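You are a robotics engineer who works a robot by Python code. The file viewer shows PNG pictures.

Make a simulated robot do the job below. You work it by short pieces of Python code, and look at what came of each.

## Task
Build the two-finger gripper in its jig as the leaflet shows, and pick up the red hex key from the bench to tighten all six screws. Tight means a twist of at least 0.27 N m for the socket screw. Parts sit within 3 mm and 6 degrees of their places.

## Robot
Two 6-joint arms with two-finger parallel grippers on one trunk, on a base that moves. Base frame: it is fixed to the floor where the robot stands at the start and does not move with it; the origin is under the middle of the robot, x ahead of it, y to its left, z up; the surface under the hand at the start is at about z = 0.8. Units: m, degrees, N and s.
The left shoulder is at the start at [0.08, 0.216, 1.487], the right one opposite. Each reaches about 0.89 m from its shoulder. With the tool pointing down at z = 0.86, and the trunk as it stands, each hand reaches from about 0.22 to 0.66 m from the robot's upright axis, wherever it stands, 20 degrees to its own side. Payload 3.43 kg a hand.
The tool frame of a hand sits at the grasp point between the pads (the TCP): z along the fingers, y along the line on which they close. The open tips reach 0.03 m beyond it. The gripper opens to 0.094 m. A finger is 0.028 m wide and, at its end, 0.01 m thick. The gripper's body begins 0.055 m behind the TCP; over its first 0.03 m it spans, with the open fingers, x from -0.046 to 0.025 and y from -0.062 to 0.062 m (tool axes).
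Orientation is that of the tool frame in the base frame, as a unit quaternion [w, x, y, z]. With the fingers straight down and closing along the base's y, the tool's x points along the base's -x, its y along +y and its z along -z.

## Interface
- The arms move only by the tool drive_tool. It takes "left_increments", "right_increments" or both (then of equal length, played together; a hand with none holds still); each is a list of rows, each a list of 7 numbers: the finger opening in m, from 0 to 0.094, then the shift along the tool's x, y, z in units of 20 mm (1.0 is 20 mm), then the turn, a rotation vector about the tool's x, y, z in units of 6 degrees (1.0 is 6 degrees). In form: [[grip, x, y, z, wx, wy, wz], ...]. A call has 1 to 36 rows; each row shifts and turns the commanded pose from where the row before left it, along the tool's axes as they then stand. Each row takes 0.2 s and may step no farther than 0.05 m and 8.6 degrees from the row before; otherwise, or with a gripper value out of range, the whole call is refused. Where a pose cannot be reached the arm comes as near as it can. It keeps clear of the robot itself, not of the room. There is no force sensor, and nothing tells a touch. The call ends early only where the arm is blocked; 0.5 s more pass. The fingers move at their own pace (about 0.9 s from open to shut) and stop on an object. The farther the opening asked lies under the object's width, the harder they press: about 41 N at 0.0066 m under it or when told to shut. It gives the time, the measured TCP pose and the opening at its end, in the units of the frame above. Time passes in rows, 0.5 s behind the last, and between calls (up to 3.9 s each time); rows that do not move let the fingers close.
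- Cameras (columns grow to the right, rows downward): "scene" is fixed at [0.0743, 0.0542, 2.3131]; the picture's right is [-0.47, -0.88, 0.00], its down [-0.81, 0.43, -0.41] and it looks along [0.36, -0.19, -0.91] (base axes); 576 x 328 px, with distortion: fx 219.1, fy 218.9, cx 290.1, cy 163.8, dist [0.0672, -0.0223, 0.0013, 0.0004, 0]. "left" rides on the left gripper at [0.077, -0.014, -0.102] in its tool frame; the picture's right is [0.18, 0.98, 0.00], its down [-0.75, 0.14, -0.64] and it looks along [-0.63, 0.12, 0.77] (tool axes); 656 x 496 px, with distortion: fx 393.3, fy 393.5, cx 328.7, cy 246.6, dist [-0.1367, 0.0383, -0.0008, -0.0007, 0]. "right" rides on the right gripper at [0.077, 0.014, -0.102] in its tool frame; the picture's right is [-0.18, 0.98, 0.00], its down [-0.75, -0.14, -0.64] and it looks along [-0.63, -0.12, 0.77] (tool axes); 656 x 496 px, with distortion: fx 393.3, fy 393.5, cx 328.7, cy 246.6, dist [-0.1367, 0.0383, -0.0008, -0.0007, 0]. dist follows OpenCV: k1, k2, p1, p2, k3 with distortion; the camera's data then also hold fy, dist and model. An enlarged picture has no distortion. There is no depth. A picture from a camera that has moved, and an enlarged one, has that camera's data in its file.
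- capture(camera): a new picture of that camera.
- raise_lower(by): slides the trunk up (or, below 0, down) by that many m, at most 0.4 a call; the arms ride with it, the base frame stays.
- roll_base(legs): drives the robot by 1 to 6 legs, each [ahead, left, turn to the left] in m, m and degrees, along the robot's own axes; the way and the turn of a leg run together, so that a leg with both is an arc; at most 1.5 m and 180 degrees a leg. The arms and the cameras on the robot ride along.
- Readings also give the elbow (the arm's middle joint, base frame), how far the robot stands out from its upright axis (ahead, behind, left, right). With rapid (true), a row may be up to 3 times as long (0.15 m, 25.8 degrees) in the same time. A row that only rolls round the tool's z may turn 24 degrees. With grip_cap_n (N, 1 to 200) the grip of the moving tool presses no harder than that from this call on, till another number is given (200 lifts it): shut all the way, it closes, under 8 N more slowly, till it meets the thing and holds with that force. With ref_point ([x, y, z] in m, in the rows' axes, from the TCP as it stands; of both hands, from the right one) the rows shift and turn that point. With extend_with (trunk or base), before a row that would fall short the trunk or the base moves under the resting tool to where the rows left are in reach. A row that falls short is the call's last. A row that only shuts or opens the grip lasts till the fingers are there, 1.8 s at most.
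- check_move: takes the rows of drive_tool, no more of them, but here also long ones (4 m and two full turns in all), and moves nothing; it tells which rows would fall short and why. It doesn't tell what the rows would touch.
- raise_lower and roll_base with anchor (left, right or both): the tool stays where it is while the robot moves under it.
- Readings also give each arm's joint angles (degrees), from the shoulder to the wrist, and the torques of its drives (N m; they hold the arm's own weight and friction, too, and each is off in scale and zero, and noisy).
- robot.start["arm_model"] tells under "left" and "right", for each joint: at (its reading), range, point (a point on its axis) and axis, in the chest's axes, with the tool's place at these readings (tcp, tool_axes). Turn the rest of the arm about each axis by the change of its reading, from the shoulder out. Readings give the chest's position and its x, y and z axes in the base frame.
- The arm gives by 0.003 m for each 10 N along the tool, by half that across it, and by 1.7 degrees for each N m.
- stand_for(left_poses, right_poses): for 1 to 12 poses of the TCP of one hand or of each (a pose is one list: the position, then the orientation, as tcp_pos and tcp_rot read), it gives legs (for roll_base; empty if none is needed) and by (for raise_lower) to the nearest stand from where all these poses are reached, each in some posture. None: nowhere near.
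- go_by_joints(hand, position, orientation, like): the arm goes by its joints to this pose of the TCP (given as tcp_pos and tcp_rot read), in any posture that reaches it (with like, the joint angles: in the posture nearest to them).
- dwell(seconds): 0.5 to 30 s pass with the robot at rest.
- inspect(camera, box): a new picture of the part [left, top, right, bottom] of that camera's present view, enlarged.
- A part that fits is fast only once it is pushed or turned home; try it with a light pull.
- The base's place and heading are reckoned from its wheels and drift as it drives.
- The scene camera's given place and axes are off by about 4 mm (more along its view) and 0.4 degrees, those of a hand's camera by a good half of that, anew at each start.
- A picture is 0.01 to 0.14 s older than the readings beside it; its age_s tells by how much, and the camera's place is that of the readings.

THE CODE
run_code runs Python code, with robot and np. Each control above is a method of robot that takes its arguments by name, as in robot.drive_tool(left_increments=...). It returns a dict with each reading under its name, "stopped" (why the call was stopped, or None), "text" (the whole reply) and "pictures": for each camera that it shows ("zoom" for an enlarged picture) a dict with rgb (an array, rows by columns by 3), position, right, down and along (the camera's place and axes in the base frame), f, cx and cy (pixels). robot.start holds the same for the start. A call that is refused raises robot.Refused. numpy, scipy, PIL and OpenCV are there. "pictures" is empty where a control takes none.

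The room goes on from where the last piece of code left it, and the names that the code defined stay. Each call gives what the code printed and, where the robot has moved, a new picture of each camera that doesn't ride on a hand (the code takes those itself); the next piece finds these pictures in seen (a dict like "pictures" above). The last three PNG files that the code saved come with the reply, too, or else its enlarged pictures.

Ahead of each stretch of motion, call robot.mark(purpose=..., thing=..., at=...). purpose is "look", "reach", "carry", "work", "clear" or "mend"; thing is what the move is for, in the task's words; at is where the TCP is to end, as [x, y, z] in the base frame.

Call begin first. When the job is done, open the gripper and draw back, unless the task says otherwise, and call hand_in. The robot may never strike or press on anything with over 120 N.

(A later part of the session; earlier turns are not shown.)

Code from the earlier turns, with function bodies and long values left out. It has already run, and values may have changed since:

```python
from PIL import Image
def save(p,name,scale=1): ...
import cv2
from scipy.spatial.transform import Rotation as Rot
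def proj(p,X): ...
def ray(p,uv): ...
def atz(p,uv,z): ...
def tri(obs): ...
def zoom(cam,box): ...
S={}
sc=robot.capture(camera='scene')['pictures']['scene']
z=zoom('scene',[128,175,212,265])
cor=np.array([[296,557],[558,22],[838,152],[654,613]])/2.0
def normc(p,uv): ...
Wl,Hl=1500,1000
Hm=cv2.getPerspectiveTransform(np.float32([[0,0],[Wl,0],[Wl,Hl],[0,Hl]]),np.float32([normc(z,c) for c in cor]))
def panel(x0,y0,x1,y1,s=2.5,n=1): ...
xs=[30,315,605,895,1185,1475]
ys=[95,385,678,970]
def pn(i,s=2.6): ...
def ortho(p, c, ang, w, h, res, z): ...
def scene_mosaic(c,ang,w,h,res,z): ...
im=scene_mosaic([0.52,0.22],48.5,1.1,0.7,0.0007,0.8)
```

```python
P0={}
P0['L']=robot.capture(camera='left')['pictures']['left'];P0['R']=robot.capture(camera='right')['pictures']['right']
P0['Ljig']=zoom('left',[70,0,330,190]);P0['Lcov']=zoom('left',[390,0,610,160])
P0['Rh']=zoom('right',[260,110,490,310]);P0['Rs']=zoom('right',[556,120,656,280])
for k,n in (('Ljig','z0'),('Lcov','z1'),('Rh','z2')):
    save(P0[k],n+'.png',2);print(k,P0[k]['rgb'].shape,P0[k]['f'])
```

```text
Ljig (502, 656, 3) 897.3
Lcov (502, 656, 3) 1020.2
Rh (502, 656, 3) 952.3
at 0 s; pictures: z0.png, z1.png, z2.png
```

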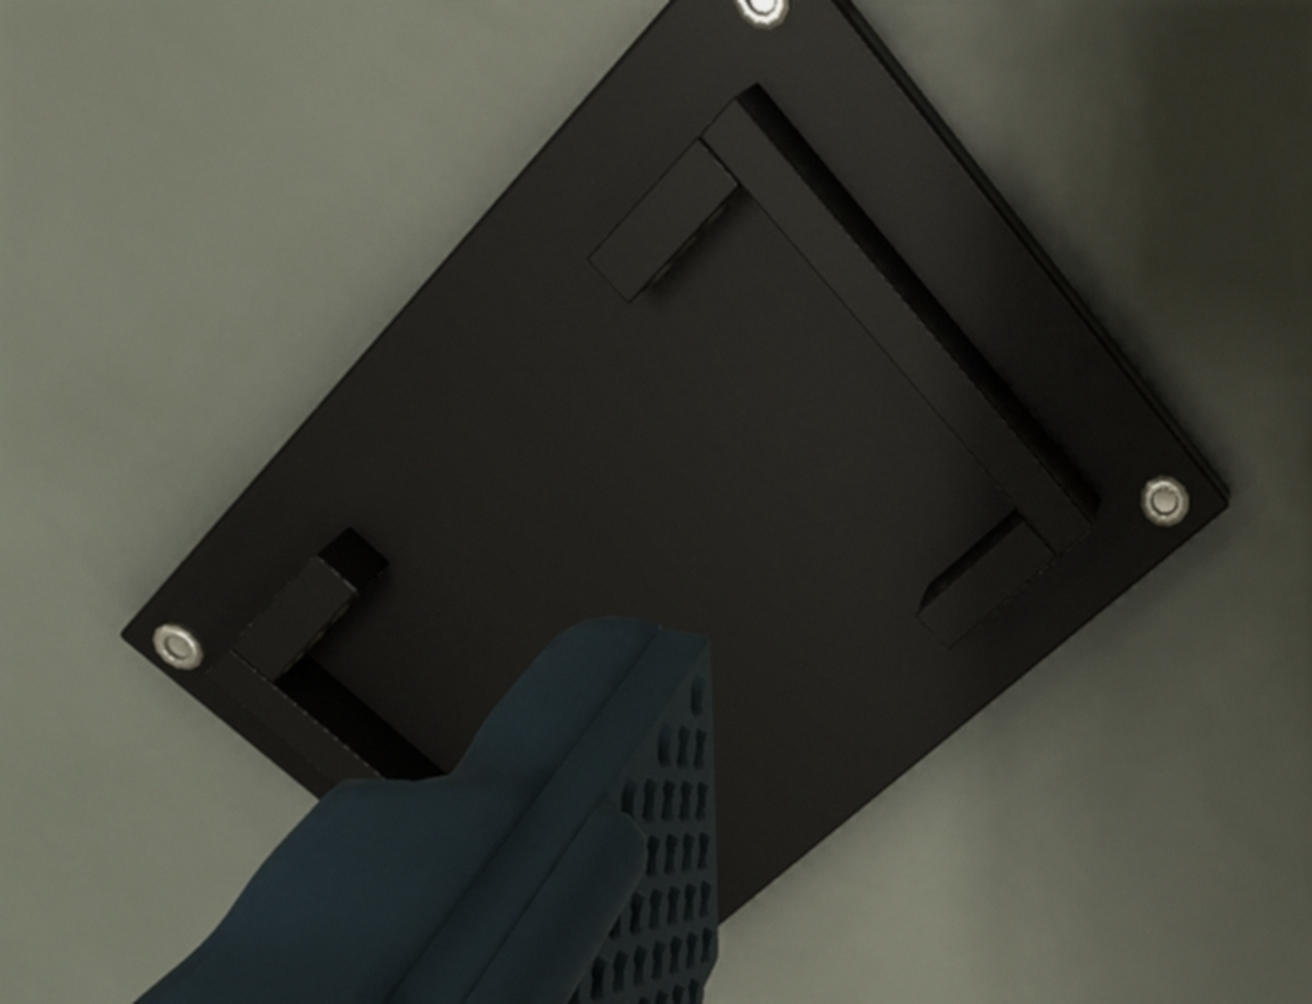

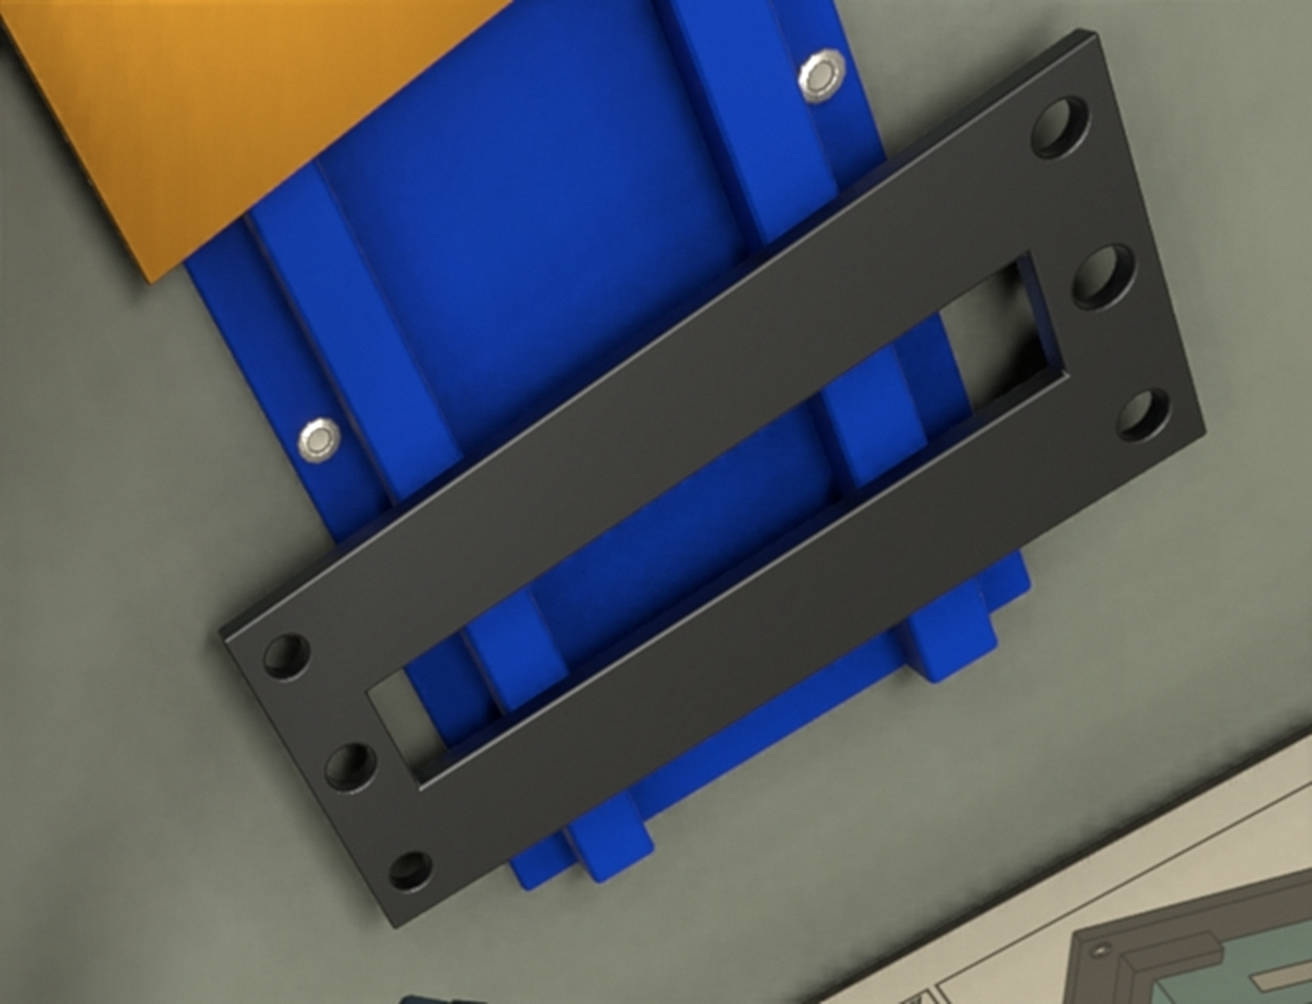

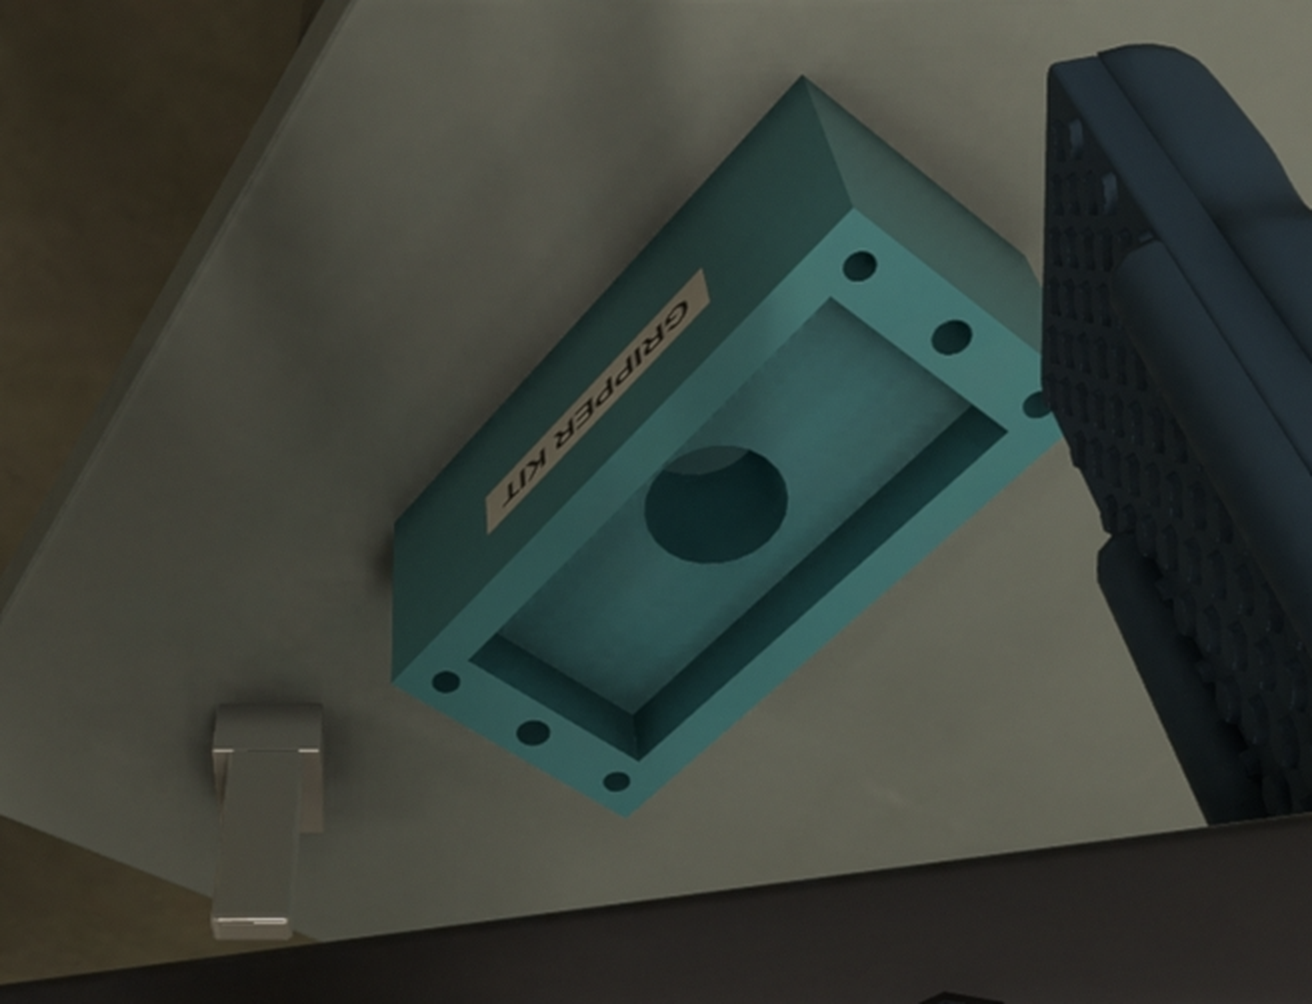

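```python
import time
A0=np.radians(48.5)
Ub=np.array([np.sin(A0),-np.cos(A0),0]);Vb=np.array([np.cos(A0),np.sin(A0),0]);Zb=np.array([0,0,1.])
RB=np.stack([Ub,Vb,Zb],1)  # bench->base
def B(X): return np.asarray(X)@RB
def W(x): return np.asarray(x,float)@RB.T
def h2(uv,s=2): return (np.array(uv,float)+0.5)/s-0.5
S['j']=zoom('scene',[215,200,260,238]);save(S['j'],'z0.png',2)
for uv in ([177,647],[1165,500],[762,3]):
    print(B(atz(P0['Ljig'],h2(uv),0.806)))
S['h']=zoom('scene',[240,160,285,195]);save(S['h'],'z1.png',2)
save(P0['Rs'],'z2.png',2)
```

```text
[0.273  0.4693 0.806 ]
[0.117  0.5586 0.806 ]
[0.1176 0.47   0.806 ]
at 0 s; pictures: z0.png, z1.png, z2.png
```

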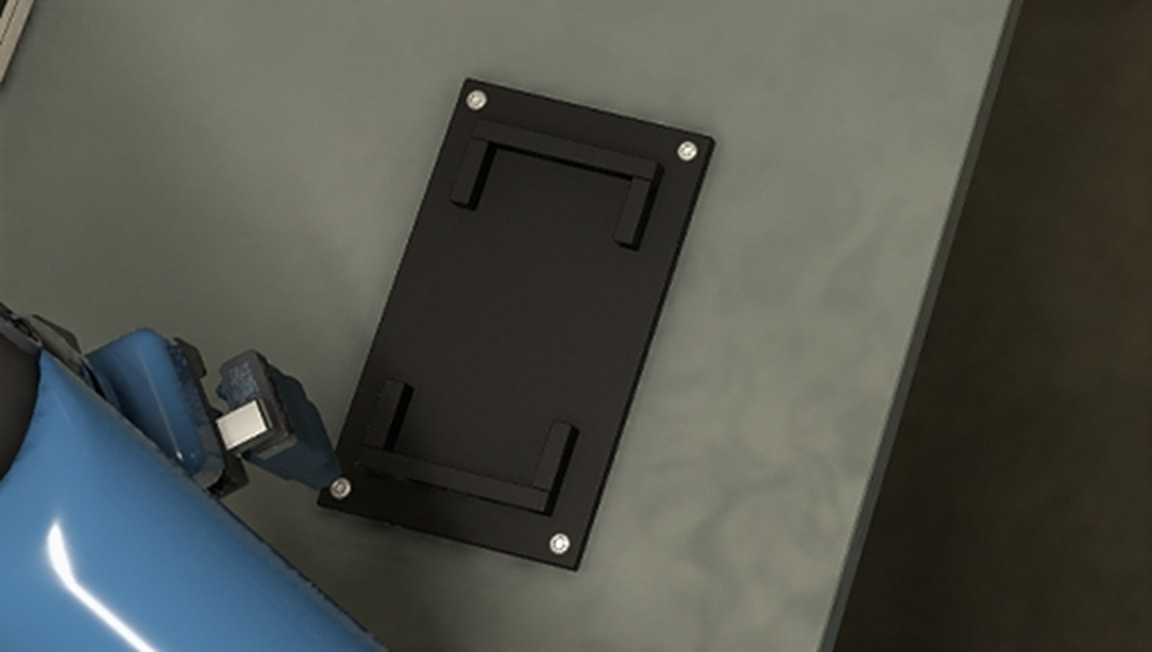

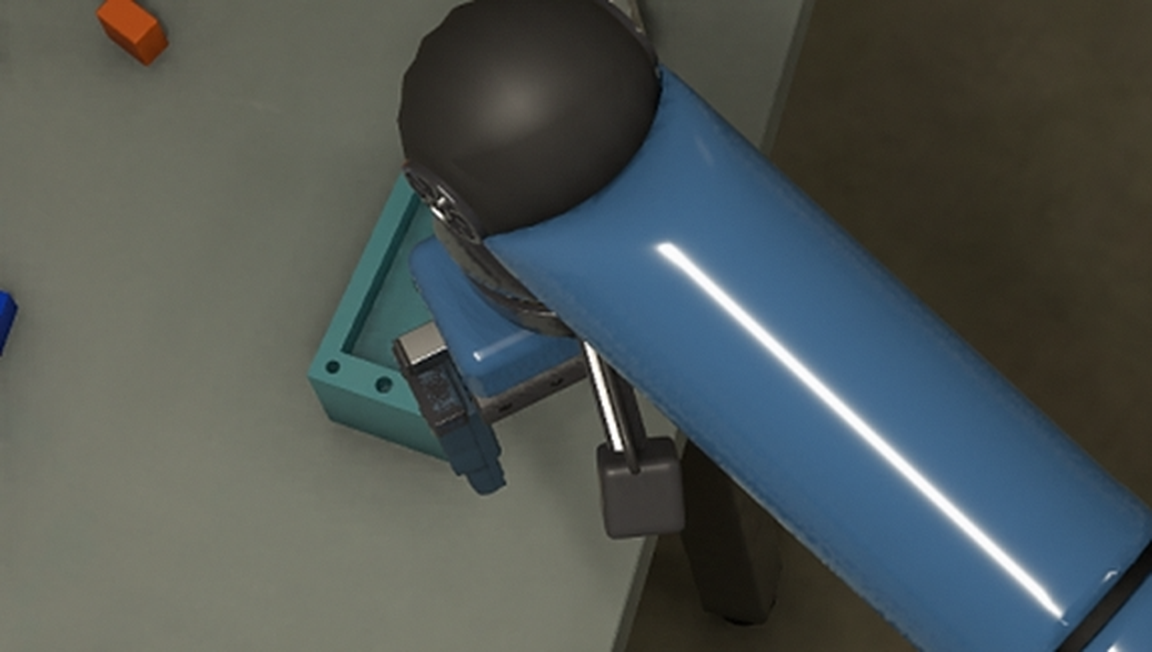

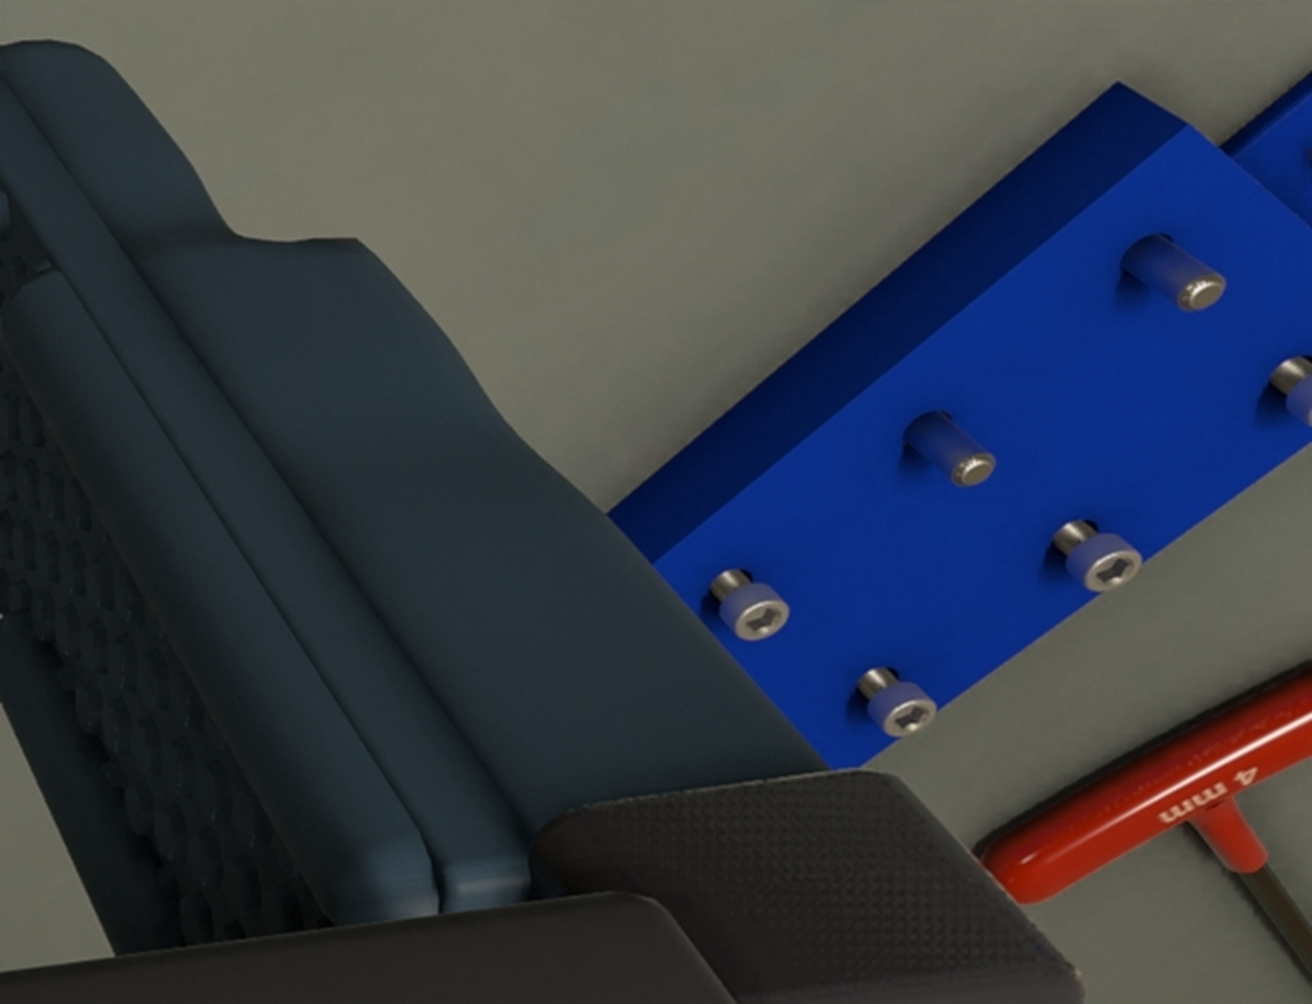

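```python
def q2R(q): return Rot.from_quat([q[1],q[2],q[3],q[0]]).as_matrix()
def R2q(R):
    q=Rot.from_matrix(R).as_quat();return [float(q[3]),float(q[0]),float(q[1]),float(q[2])]
st=robot.start
from PIL import ImageDraw
def draw(p,lines,name,s=2,pts=()):
    im=Image.fromarray(p['rgb'].astype(np.uint8));im=im.resize((int(im.width*s),int(im.height*s)),Image.LANCZOS)
    d=ImageDraw.Draw(im)
    for L,c in lines:
        uv=(proj(p,np.array(L))+0.5)*s-0.5
        d.line([tuple(x) for x in uv],fill=c,width=1)
    for X,c in pts:
        u,v=(proj(p,X)[0]+0.5)*s-0.5
        d.line([(u-6,v),(u+6,v)],fill=c);d.line([(u,v-6),(u,v+6)],fill=c)
    if name: im.save(name)
    return im
def fingerlines(pos,R,g):
    out=[]
    for s in(-1,1):
        y=s*g/2
        out.append(([pos+R@np.array(x) for x in ([-.014,y,-.02],[-.014,y,.03],[.014,y,.03],[.014,y,-.02])],'yellow'))
        out.append(([pos+R@np.array(x) for x in ([.014,y,.03],[.014,y+s*.01,.03],[.014,y+s*.01,.0])],'red'))
        out.append(([pos+R@np.array(x) for x in ([-.014,y,0],[.014,y,0])],'cyan'))
    return out
pos=np.array(st['left_tcp_pos']);R=q2R(st['left_tcp_rot'])
a=zoom('left',[60,90,260,290]);b=zoom('left',[410,140,610,340])
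draw(a,fingerlines(pos,R,0.094),'z0.png',1.6);draw(b,fingerlines(pos,R,0.094),'z1.png',1.6)
# arm model
AM=st['arm_model']
def FK(h,q,chest=np.array([0,0,1.486]),Rc=np.eye(3)):
    m=AM[h];Rr=np.eye(3);t=np.zeros(3);pts=[]
    for i in range(7):
        ax=np.array(m['axis'][i]);p=np.array(m['point'][i])
        pts.append(Rr@p+t)
        if np.linalg.norm(ax)<0.5: continue
        Ri=Rot.from_rotvec(ax/np.linalg.norm(ax)*np.radians(q[i]-m['at'][i])).as_matrix()
        t=Rr@(p-Ri@p)+t;Rr=Rr@Ri
    return Rc@(Rr@np.array(m['tcp'])+t)+chest,Rc@Rr@np.array(m['tool_axes']).T,np.array(pts)@Rc.T+chest
for h in('left','right'):
    print(FK(h,[0,0,0,90,0,0,0]))
```

```text
(array([0.6393, 0.2156, 1.0869]), array([[ 0.0002, -0.    ,  1.    ],
       [-0.0001,  1.    ,  0.    ],
       [-1.    , -0.0001,  0.0002]]), array([[0.0796, 0.2155, 1.5881],
       [0.0797, 0.2155, 1.4862],
       [0.0797, 0.2155, 1.3775],
       [0.1168, 0.2155, 1.1238],
       [0.2184, 0.2155, 1.0868],
       [0.4343, 0.2156, 1.0869],
       [0.5043, 0.2156, 1.0868]]))
(array([ 0.6393, -0.2157,  1.0868]), array([[ 0.0003, -0.0001,  1.    ],
       [-0.0001,  1.    ,  0.0001],
       [-1.    , -0.0001,  0.0003]]), array([[ 0.0796, -0.2157,  1.5881],
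       [ 0.0797, -0.2157,  1.4862],
       [ 0.0796, -0.2157,  1.3775],
       [ 0.1168, -0.2157,  1.1238],
       [ 0.2184, -0.2157,  1.0868],
       [ 0.4343, -0.2157,  1.0868],
       [ 0.5043, -0.2157,  1.0868]]))
at 0 s; pictures: z0.png, z1.png
```

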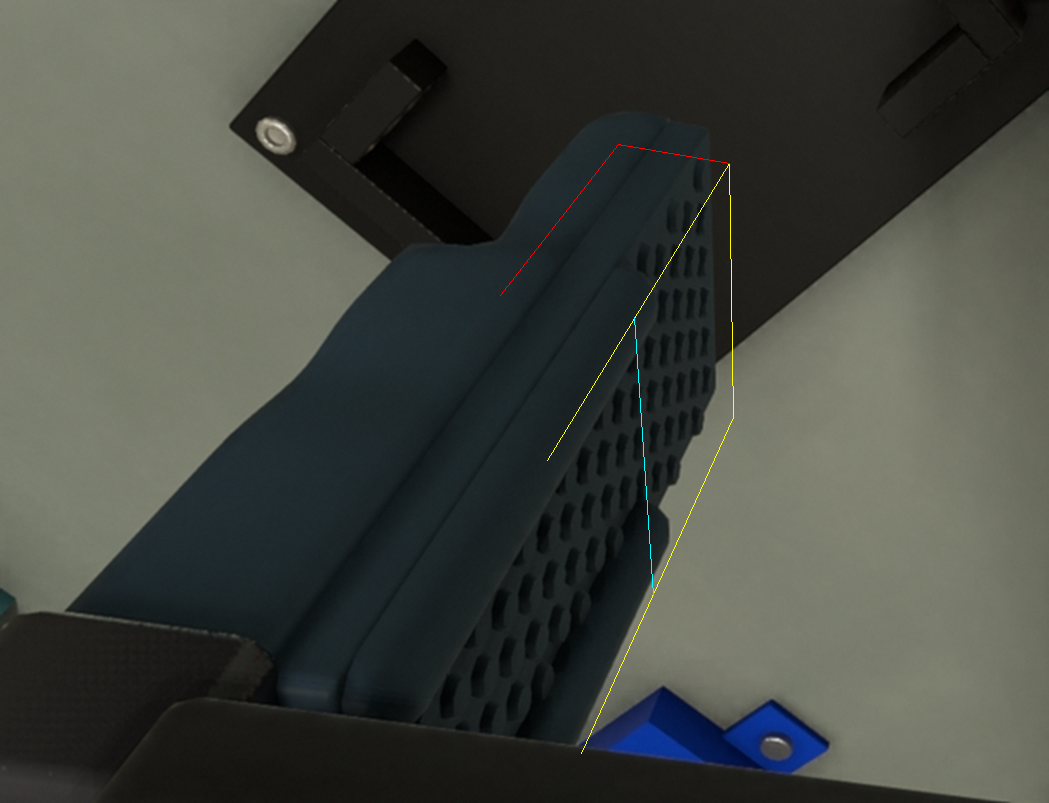

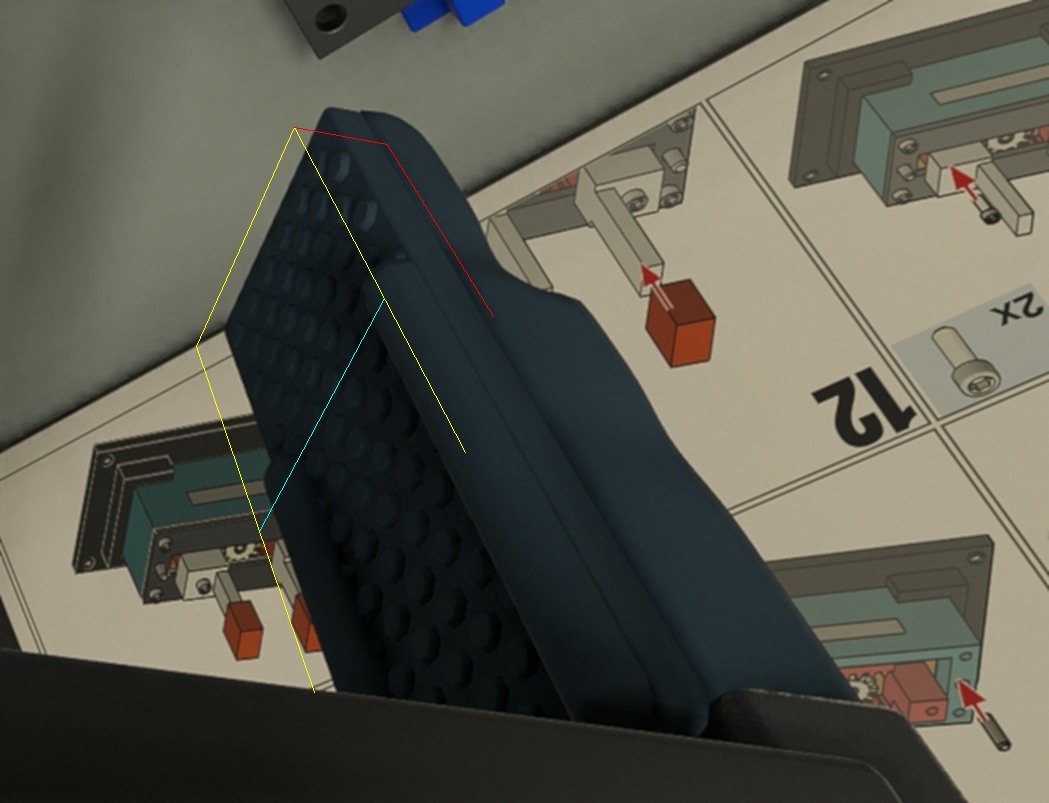

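```python
for h,k in(('left','L'),('right','R')):
    p=P0[k];pos=np.array(st[h+'_tcp_pos']);R=q2R(st[h+'_tcp_rot'])
    print(h,(p['position']-pos)@R,p['right']@R,p['down']@R,p['along']@R)
    print(FK(h,st[h+'_joint angles'],np.array(st['chest position']),np.array(st['chest axes']).T)[0],pos)
c=robot.capture(camera='left');print(c.keys());print(c['pictures']['left']['position'])
q=zoom('scene',[230,200,350,300]);q['rgb']=np.clip(255*(q['rgb']/255.)**0.6,0,255);save(q,'z0.png',2)
def Rdown(a):
    # a: direction (deg, bench frame) of tool +x (camera side); bench-frame matrix
    a=np.radians(a);x=np.array([np.cos(a),np.sin(a),0]);z=np.array([0,0,-1.]);return np.stack([x,np.cross(z,x),z],1)
def pose7(p,a): return list(map(float,W(p)))+R2q(RB@Rdown(a))
r=robot.stand_for(left_poses=[pose7([0.064,0.414,0.84],-90),pose7([-0.023,0.663,0.85],0),pose7([0.195,0.515,0.9],0)],right_poses=[pose7([0.59,0.761,0.84],-90),pose7([0.362,0.694,0.86],-90),pose7([0.14,0.535,0.87],-90),pose7([0.52,0.467,0.85],180)])
print(r['text'])
```

```text
left [ 0.0751 -0.0144 -0.1023] [ 0.1838  0.983  -0.0002] [-0.7537  0.1408 -0.6418] [-0.6309  0.1182  0.7668]
[0.4335 0.3609 1.0203] [0.4326 0.3607 1.0195]
right [ 0.0769  0.0146 -0.101 ] [-0.182   0.9833  0.0005] [-0.7545 -0.1394 -0.6413] [-0.6305 -0.1172  0.7673]
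[ 0.5681 -0.026   1.0204] [ 0.5676 -0.0259  1.0206]
dict_keys(['stopped', 'text', 'taken', 'pictures'])
[0.3575 0.3463 1.1218]
legs: [[0.375, -0.075, 0.0], [0.0, 0.0, 60.0]]
by: -0.1
at 0 s; pictures: scene, z0.png
```

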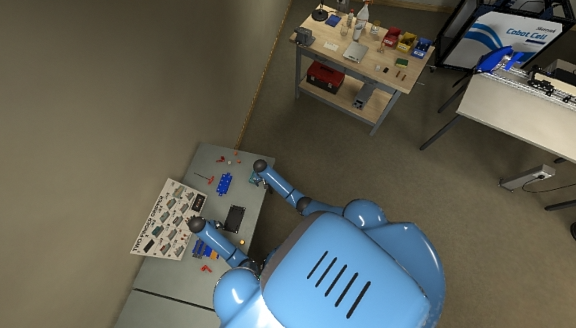

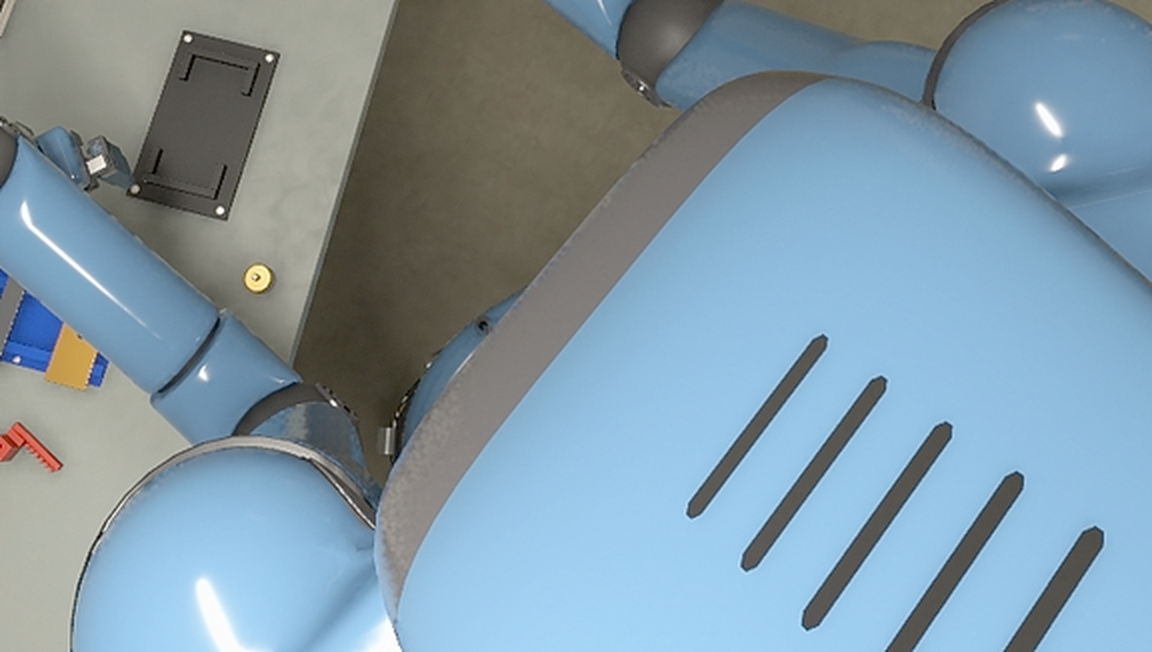

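```python
for uv in([385,440],[400,400],[440,345],[510,297]):
    print(uv,[atz(q,h2(uv),z)[:2] for z in(0.1,0.3,0.5)])
for uv in([420,400],[640,170],[800,75],[378,540]):
    print(uv,[atz(q,h2(uv),z)[:2] for z in(1.0,1.3,1.6,1.7)])
a=zoom('right',[200,0,420,165]);a['rgb']=np.clip(255*(a['rgb']/255.)**0.6,0,255);save(a,'z1.png',1.3)
a=zoom('scene',[100,250,260,328]);save(a,'z0.png',2)
```

```text
[385, 440] [array([0.1677, 0.3015]), array([0.1593, 0.2792]), array([0.1508, 0.2568])]
[400, 400] [array([0.2034, 0.262 ]), array([0.1917, 0.2433]), array([0.18  , 0.2245])]
[440, 345] [array([0.2407, 0.1826]), array([0.2257, 0.171 ]), array([0.2107, 0.1594])]
[510, 297] [array([0.2508, 0.0676]), array([0.2349, 0.0664]), array([0.2189, 0.0651])]
[420, 400] [array([0.1432, 0.1631]), array([0.1274, 0.1382]), array([0.1117, 0.1133]), array([0.1065, 0.105 ])]
[640, 170] [array([ 0.2182, -0.0846]), array([ 0.1854, -0.0529]), array([ 0.1525, -0.0212]), array([ 0.1415, -0.0106])]
[800, 75] [array([ 0.223 , -0.2504]), array([ 0.189 , -0.1808]), array([ 0.1551, -0.1112]), array([ 0.1437, -0.088 ])]
[378, 540] [array([0.0674, 0.2363]), array([0.0689, 0.1947]), array([0.0705, 0.1531]), array([0.0711, 0.1392])]
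at 0 s; pictures: z1.png, z0.png
```

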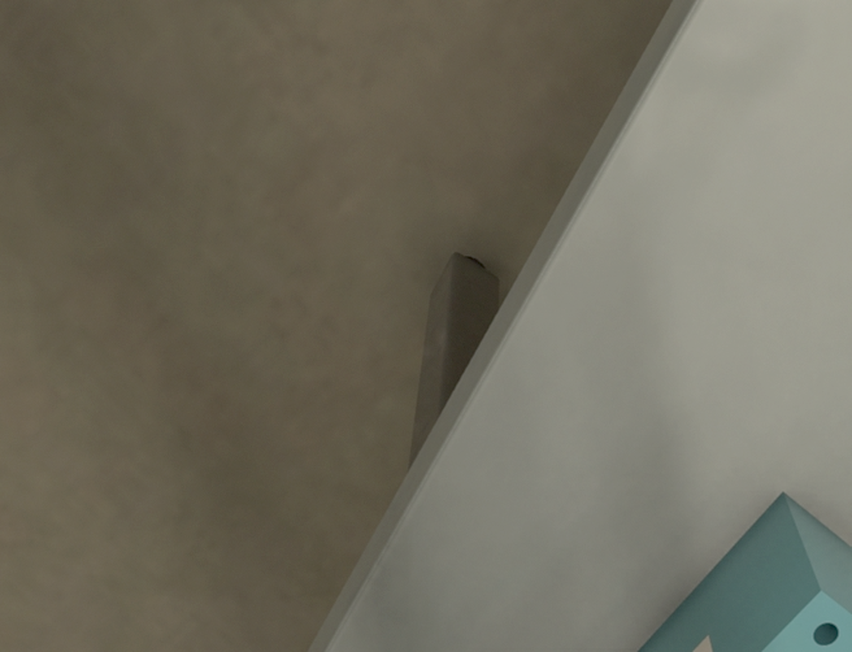

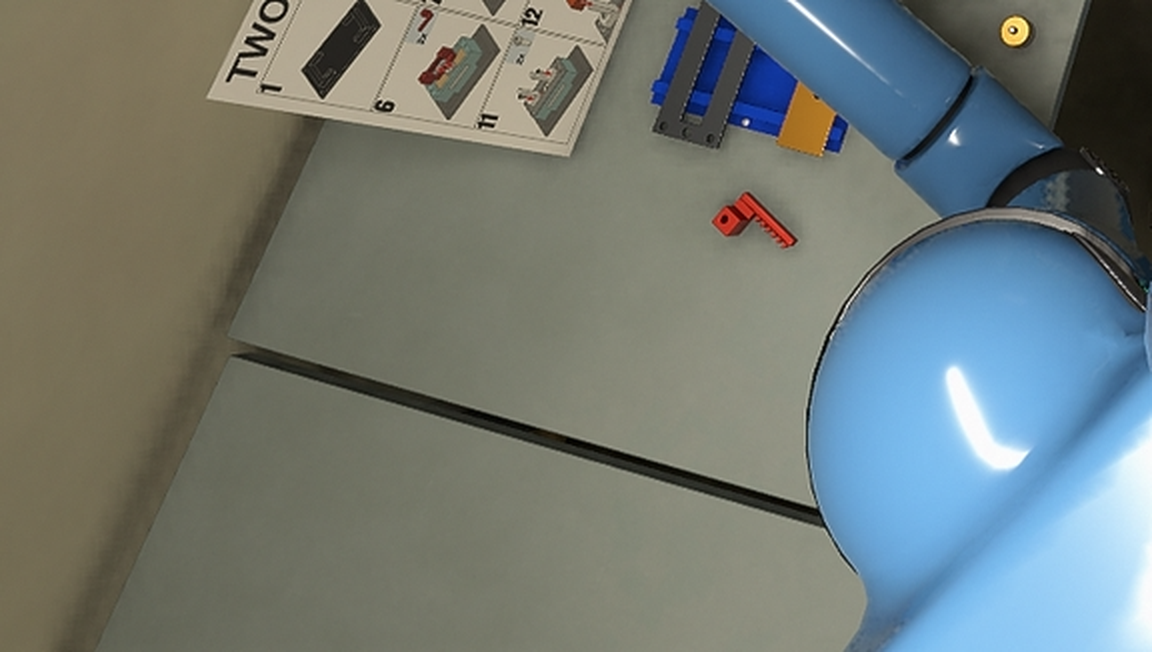

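```python
a=zoom('right',[200,0,420,165])
print('foot',B(atz(a,h2([455,255],1.3),0.02)),B(atz(a,h2([498,280],1.3),0.02)))
d=W([0.29,0.125,0])[:2];th=np.radians(58)
V=np.array([[np.sin(th),-(1-np.cos(th))],[1-np.cos(th),np.sin(th)]])/th
leg=np.linalg.solve(V,d);print(d,leg)
robot.mark(purpose='reach',thing='housing',at=[float(x) for x in W([0.43,0.68,1.02])])
r=robot.roll_base(legs=[[float(leg[0]),float(leg[1]),58.0]])
print(r['text']);last=r
```

```text
foot [0.6243 0.4287 0.02  ] [0.6228 0.4639 0.02  ]
[ 0.3    -0.0985] [ 0.2241 -0.2418]
t: 3.2
left_tcp_pos: [0.2121, 0.4601, 1.021]
left_tcp_rot: [0.001, -0.494, 0.87, 0.0]
left_gripper_width: 0.0939
left_joint angles: [22.3, 6.3, 0.0, 107.6, 0.0, -113.9, -22.3]
left_joint torques: [0.36, 11.07, 0.4, 6.26, 0.04, 0.01, -0.01]
left_elbow: [0.1673, 0.1552, 1.1277]
right_tcp_pos: [0.614, 0.3764, 1.0208]
right_tcp_rot: [0.001, -0.494, 0.87, 0.001]
right_gripper_width: 0.094
right_joint angles: [-21.2, 28.6, 0.0, 75.2, 0.0, -103.8, 21.2]
right_joint torques: [-0.23, 20.19, -0.3, 4.73, 0.12, -0.08, 0.0]
right_elbow: [0.5625, 0.0658, 1.1846]
trunk travel left (down, up): [-0.818, 0.022]
robot x, y, heading: [0.3031, -0.0992, 59.3]
stands out: [0.616, 0.392, 0.424, 0.363]
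chest position: [0.2998, -0.0976, 1.4868]
chest axes: [[0.5115, 0.8593, 0.0008], [-0.8593, 0.5115, -0.0008], [-0.0011, -0.0003, 1.0]]
at 3 s; pictures: scene, 098_zoom.png
```

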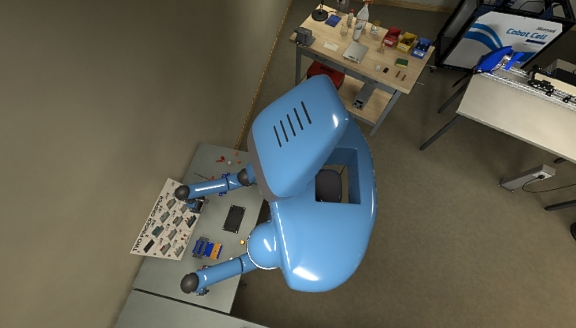

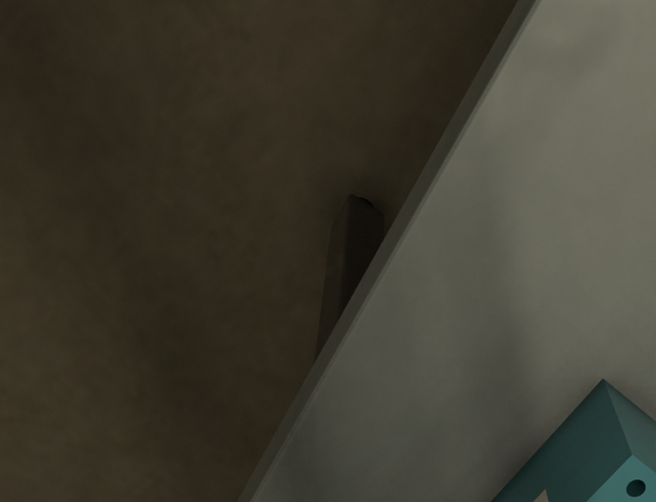

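```python
def scene_mosaic(c,ang,w,h,res,z,xr=(150,290),yr=(130,320)):
    acc=None
    for x in range(xr[0],xr[1],40):
        for y in range(yr[0],yr[1],22):
            q=zoom('scene',[x,y,x+48,min(y+27,328)])
            im,m=ortho(q,c,ang,w,h,res,z)
            if acc is None: acc=np.zeros(im.shape);cnt=np.zeros(m.shape)
            acc+=im*m[...,None];cnt+=m
    return (acc/np.maximum(cnt,1)[...,None]).astype(np.uint8)
im=scene_mosaic(W([0.2,0.6,0])[:2],48.5,1.1,0.56,0.0007,0.8)
Image.fromarray(im).save('z0.png')
def cap(c): return robot.capture(camera=c)['pictures'][c]
P1={'L':cap('left'),'R':cap('right')}
save(P1['L'],'z1.png');save(P1['R'],'z2.png')
for h,k in(('left','L'),('right','R')):
    p=P1[k];pos=np.array(last[h+'_tcp_pos']);R=q2R(last[h+'_tcp_rot'])
    print(h,(p['position']-pos)@R,p['right']@R,p['down']@R,p['along']@R)
```

```text
left [ 0.0786 -0.0154 -0.1015] [ 0.1843  0.9828 -0.0019] [-0.7537  0.1401 -0.6421] [-0.6309  0.1198  0.7666]
right [ 0.0758  0.0143 -0.1015] [-0.182   0.9833  0.0018] [-0.7558 -0.1386 -0.6399] [-0.629  -0.1178  0.7684]
at 3 s; pictures: z0.png, z1.png, z2.png
```

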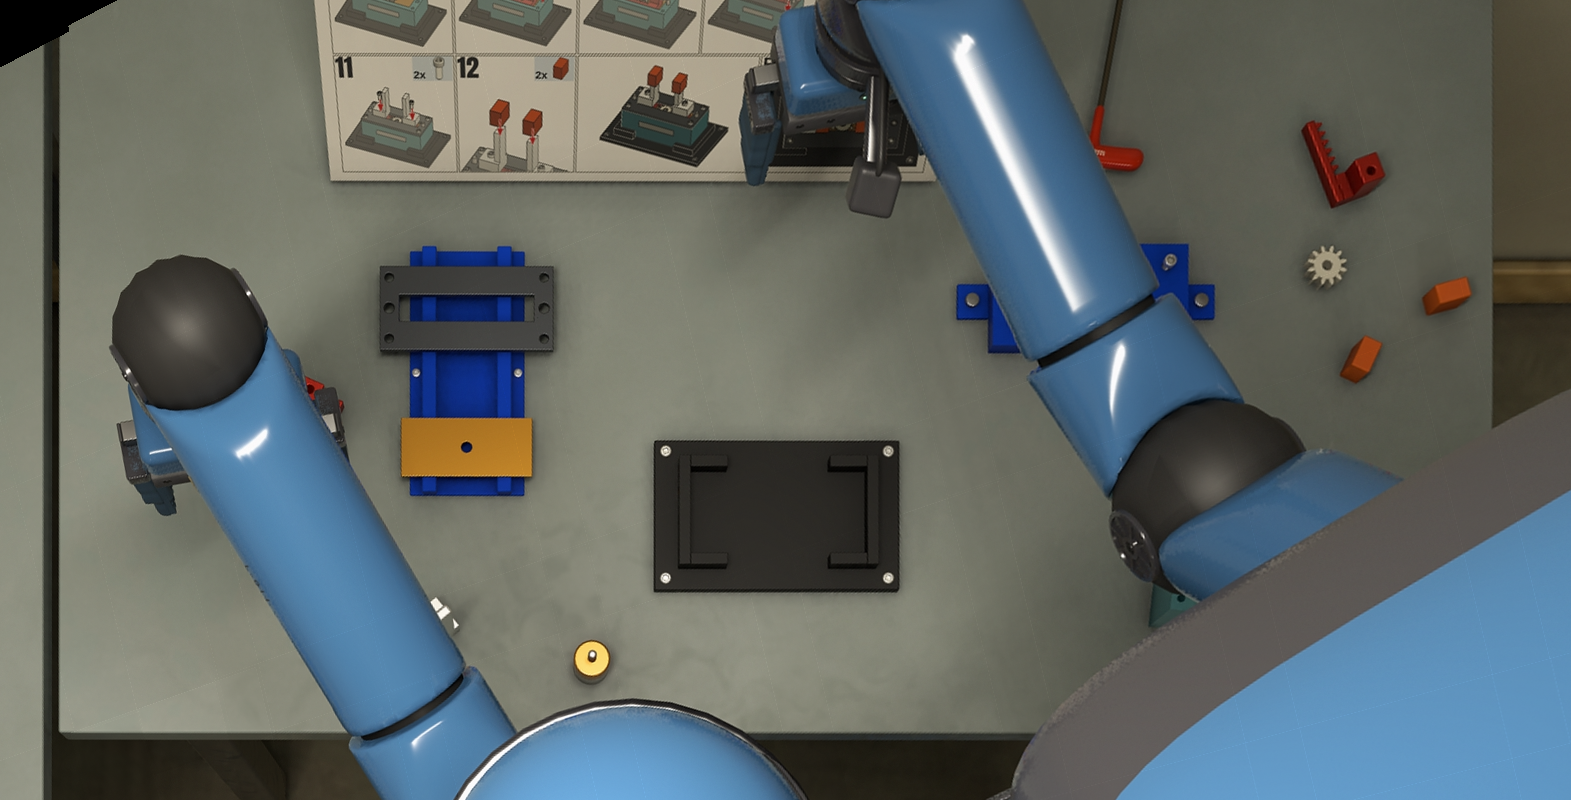

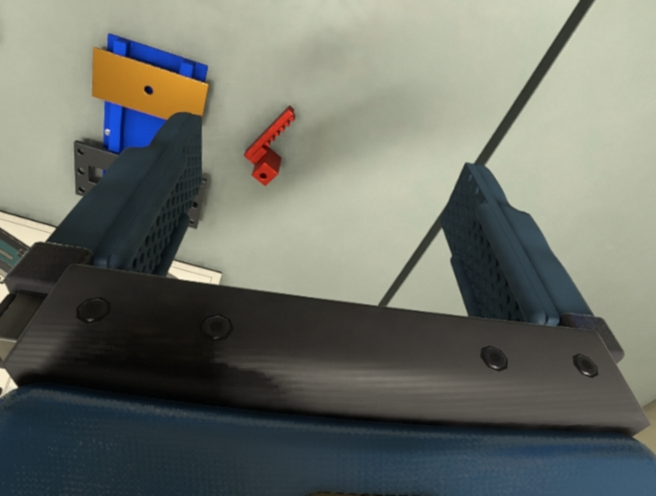

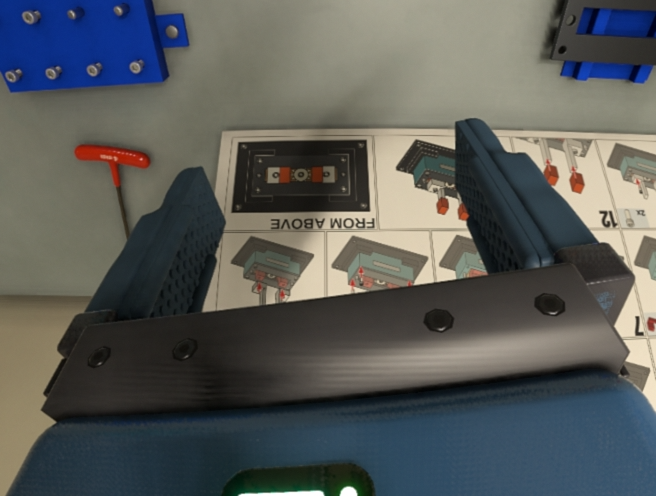

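```python
def rot180(p,name,s=2,gam=1):
    im=Image.fromarray(np.clip(255*(p['rgb']/255.)**gam,0,255).astype(np.uint8)[::-1,::-1]);im.resize((int(im.width*s),int(im.height*s)),Image.LANCZOS).save(name)
P1['above']=zoom('right',[228,125,375,232]);rot180(P1['above'],'z0.png',2,0.7)
P1['fin']=zoom('right',[380,125,600,225]);rot180(P1['fin'],'z1.png',2)
P1['scr']=zoom('right',[0,0,190,180]);save(P1['scr'],'z2.png',2)
P1['rack']=zoom('left',[230,95,320,195]);P1['plate']=zoom('left',[65,25,225,150]);P1['key']=zoom('right',[60,130,170,245]);P1['cov']=zoom('right',[540,0,656,90])
```

```text
at 3 s; pictures: z0.png, z1.png, z2.png
```

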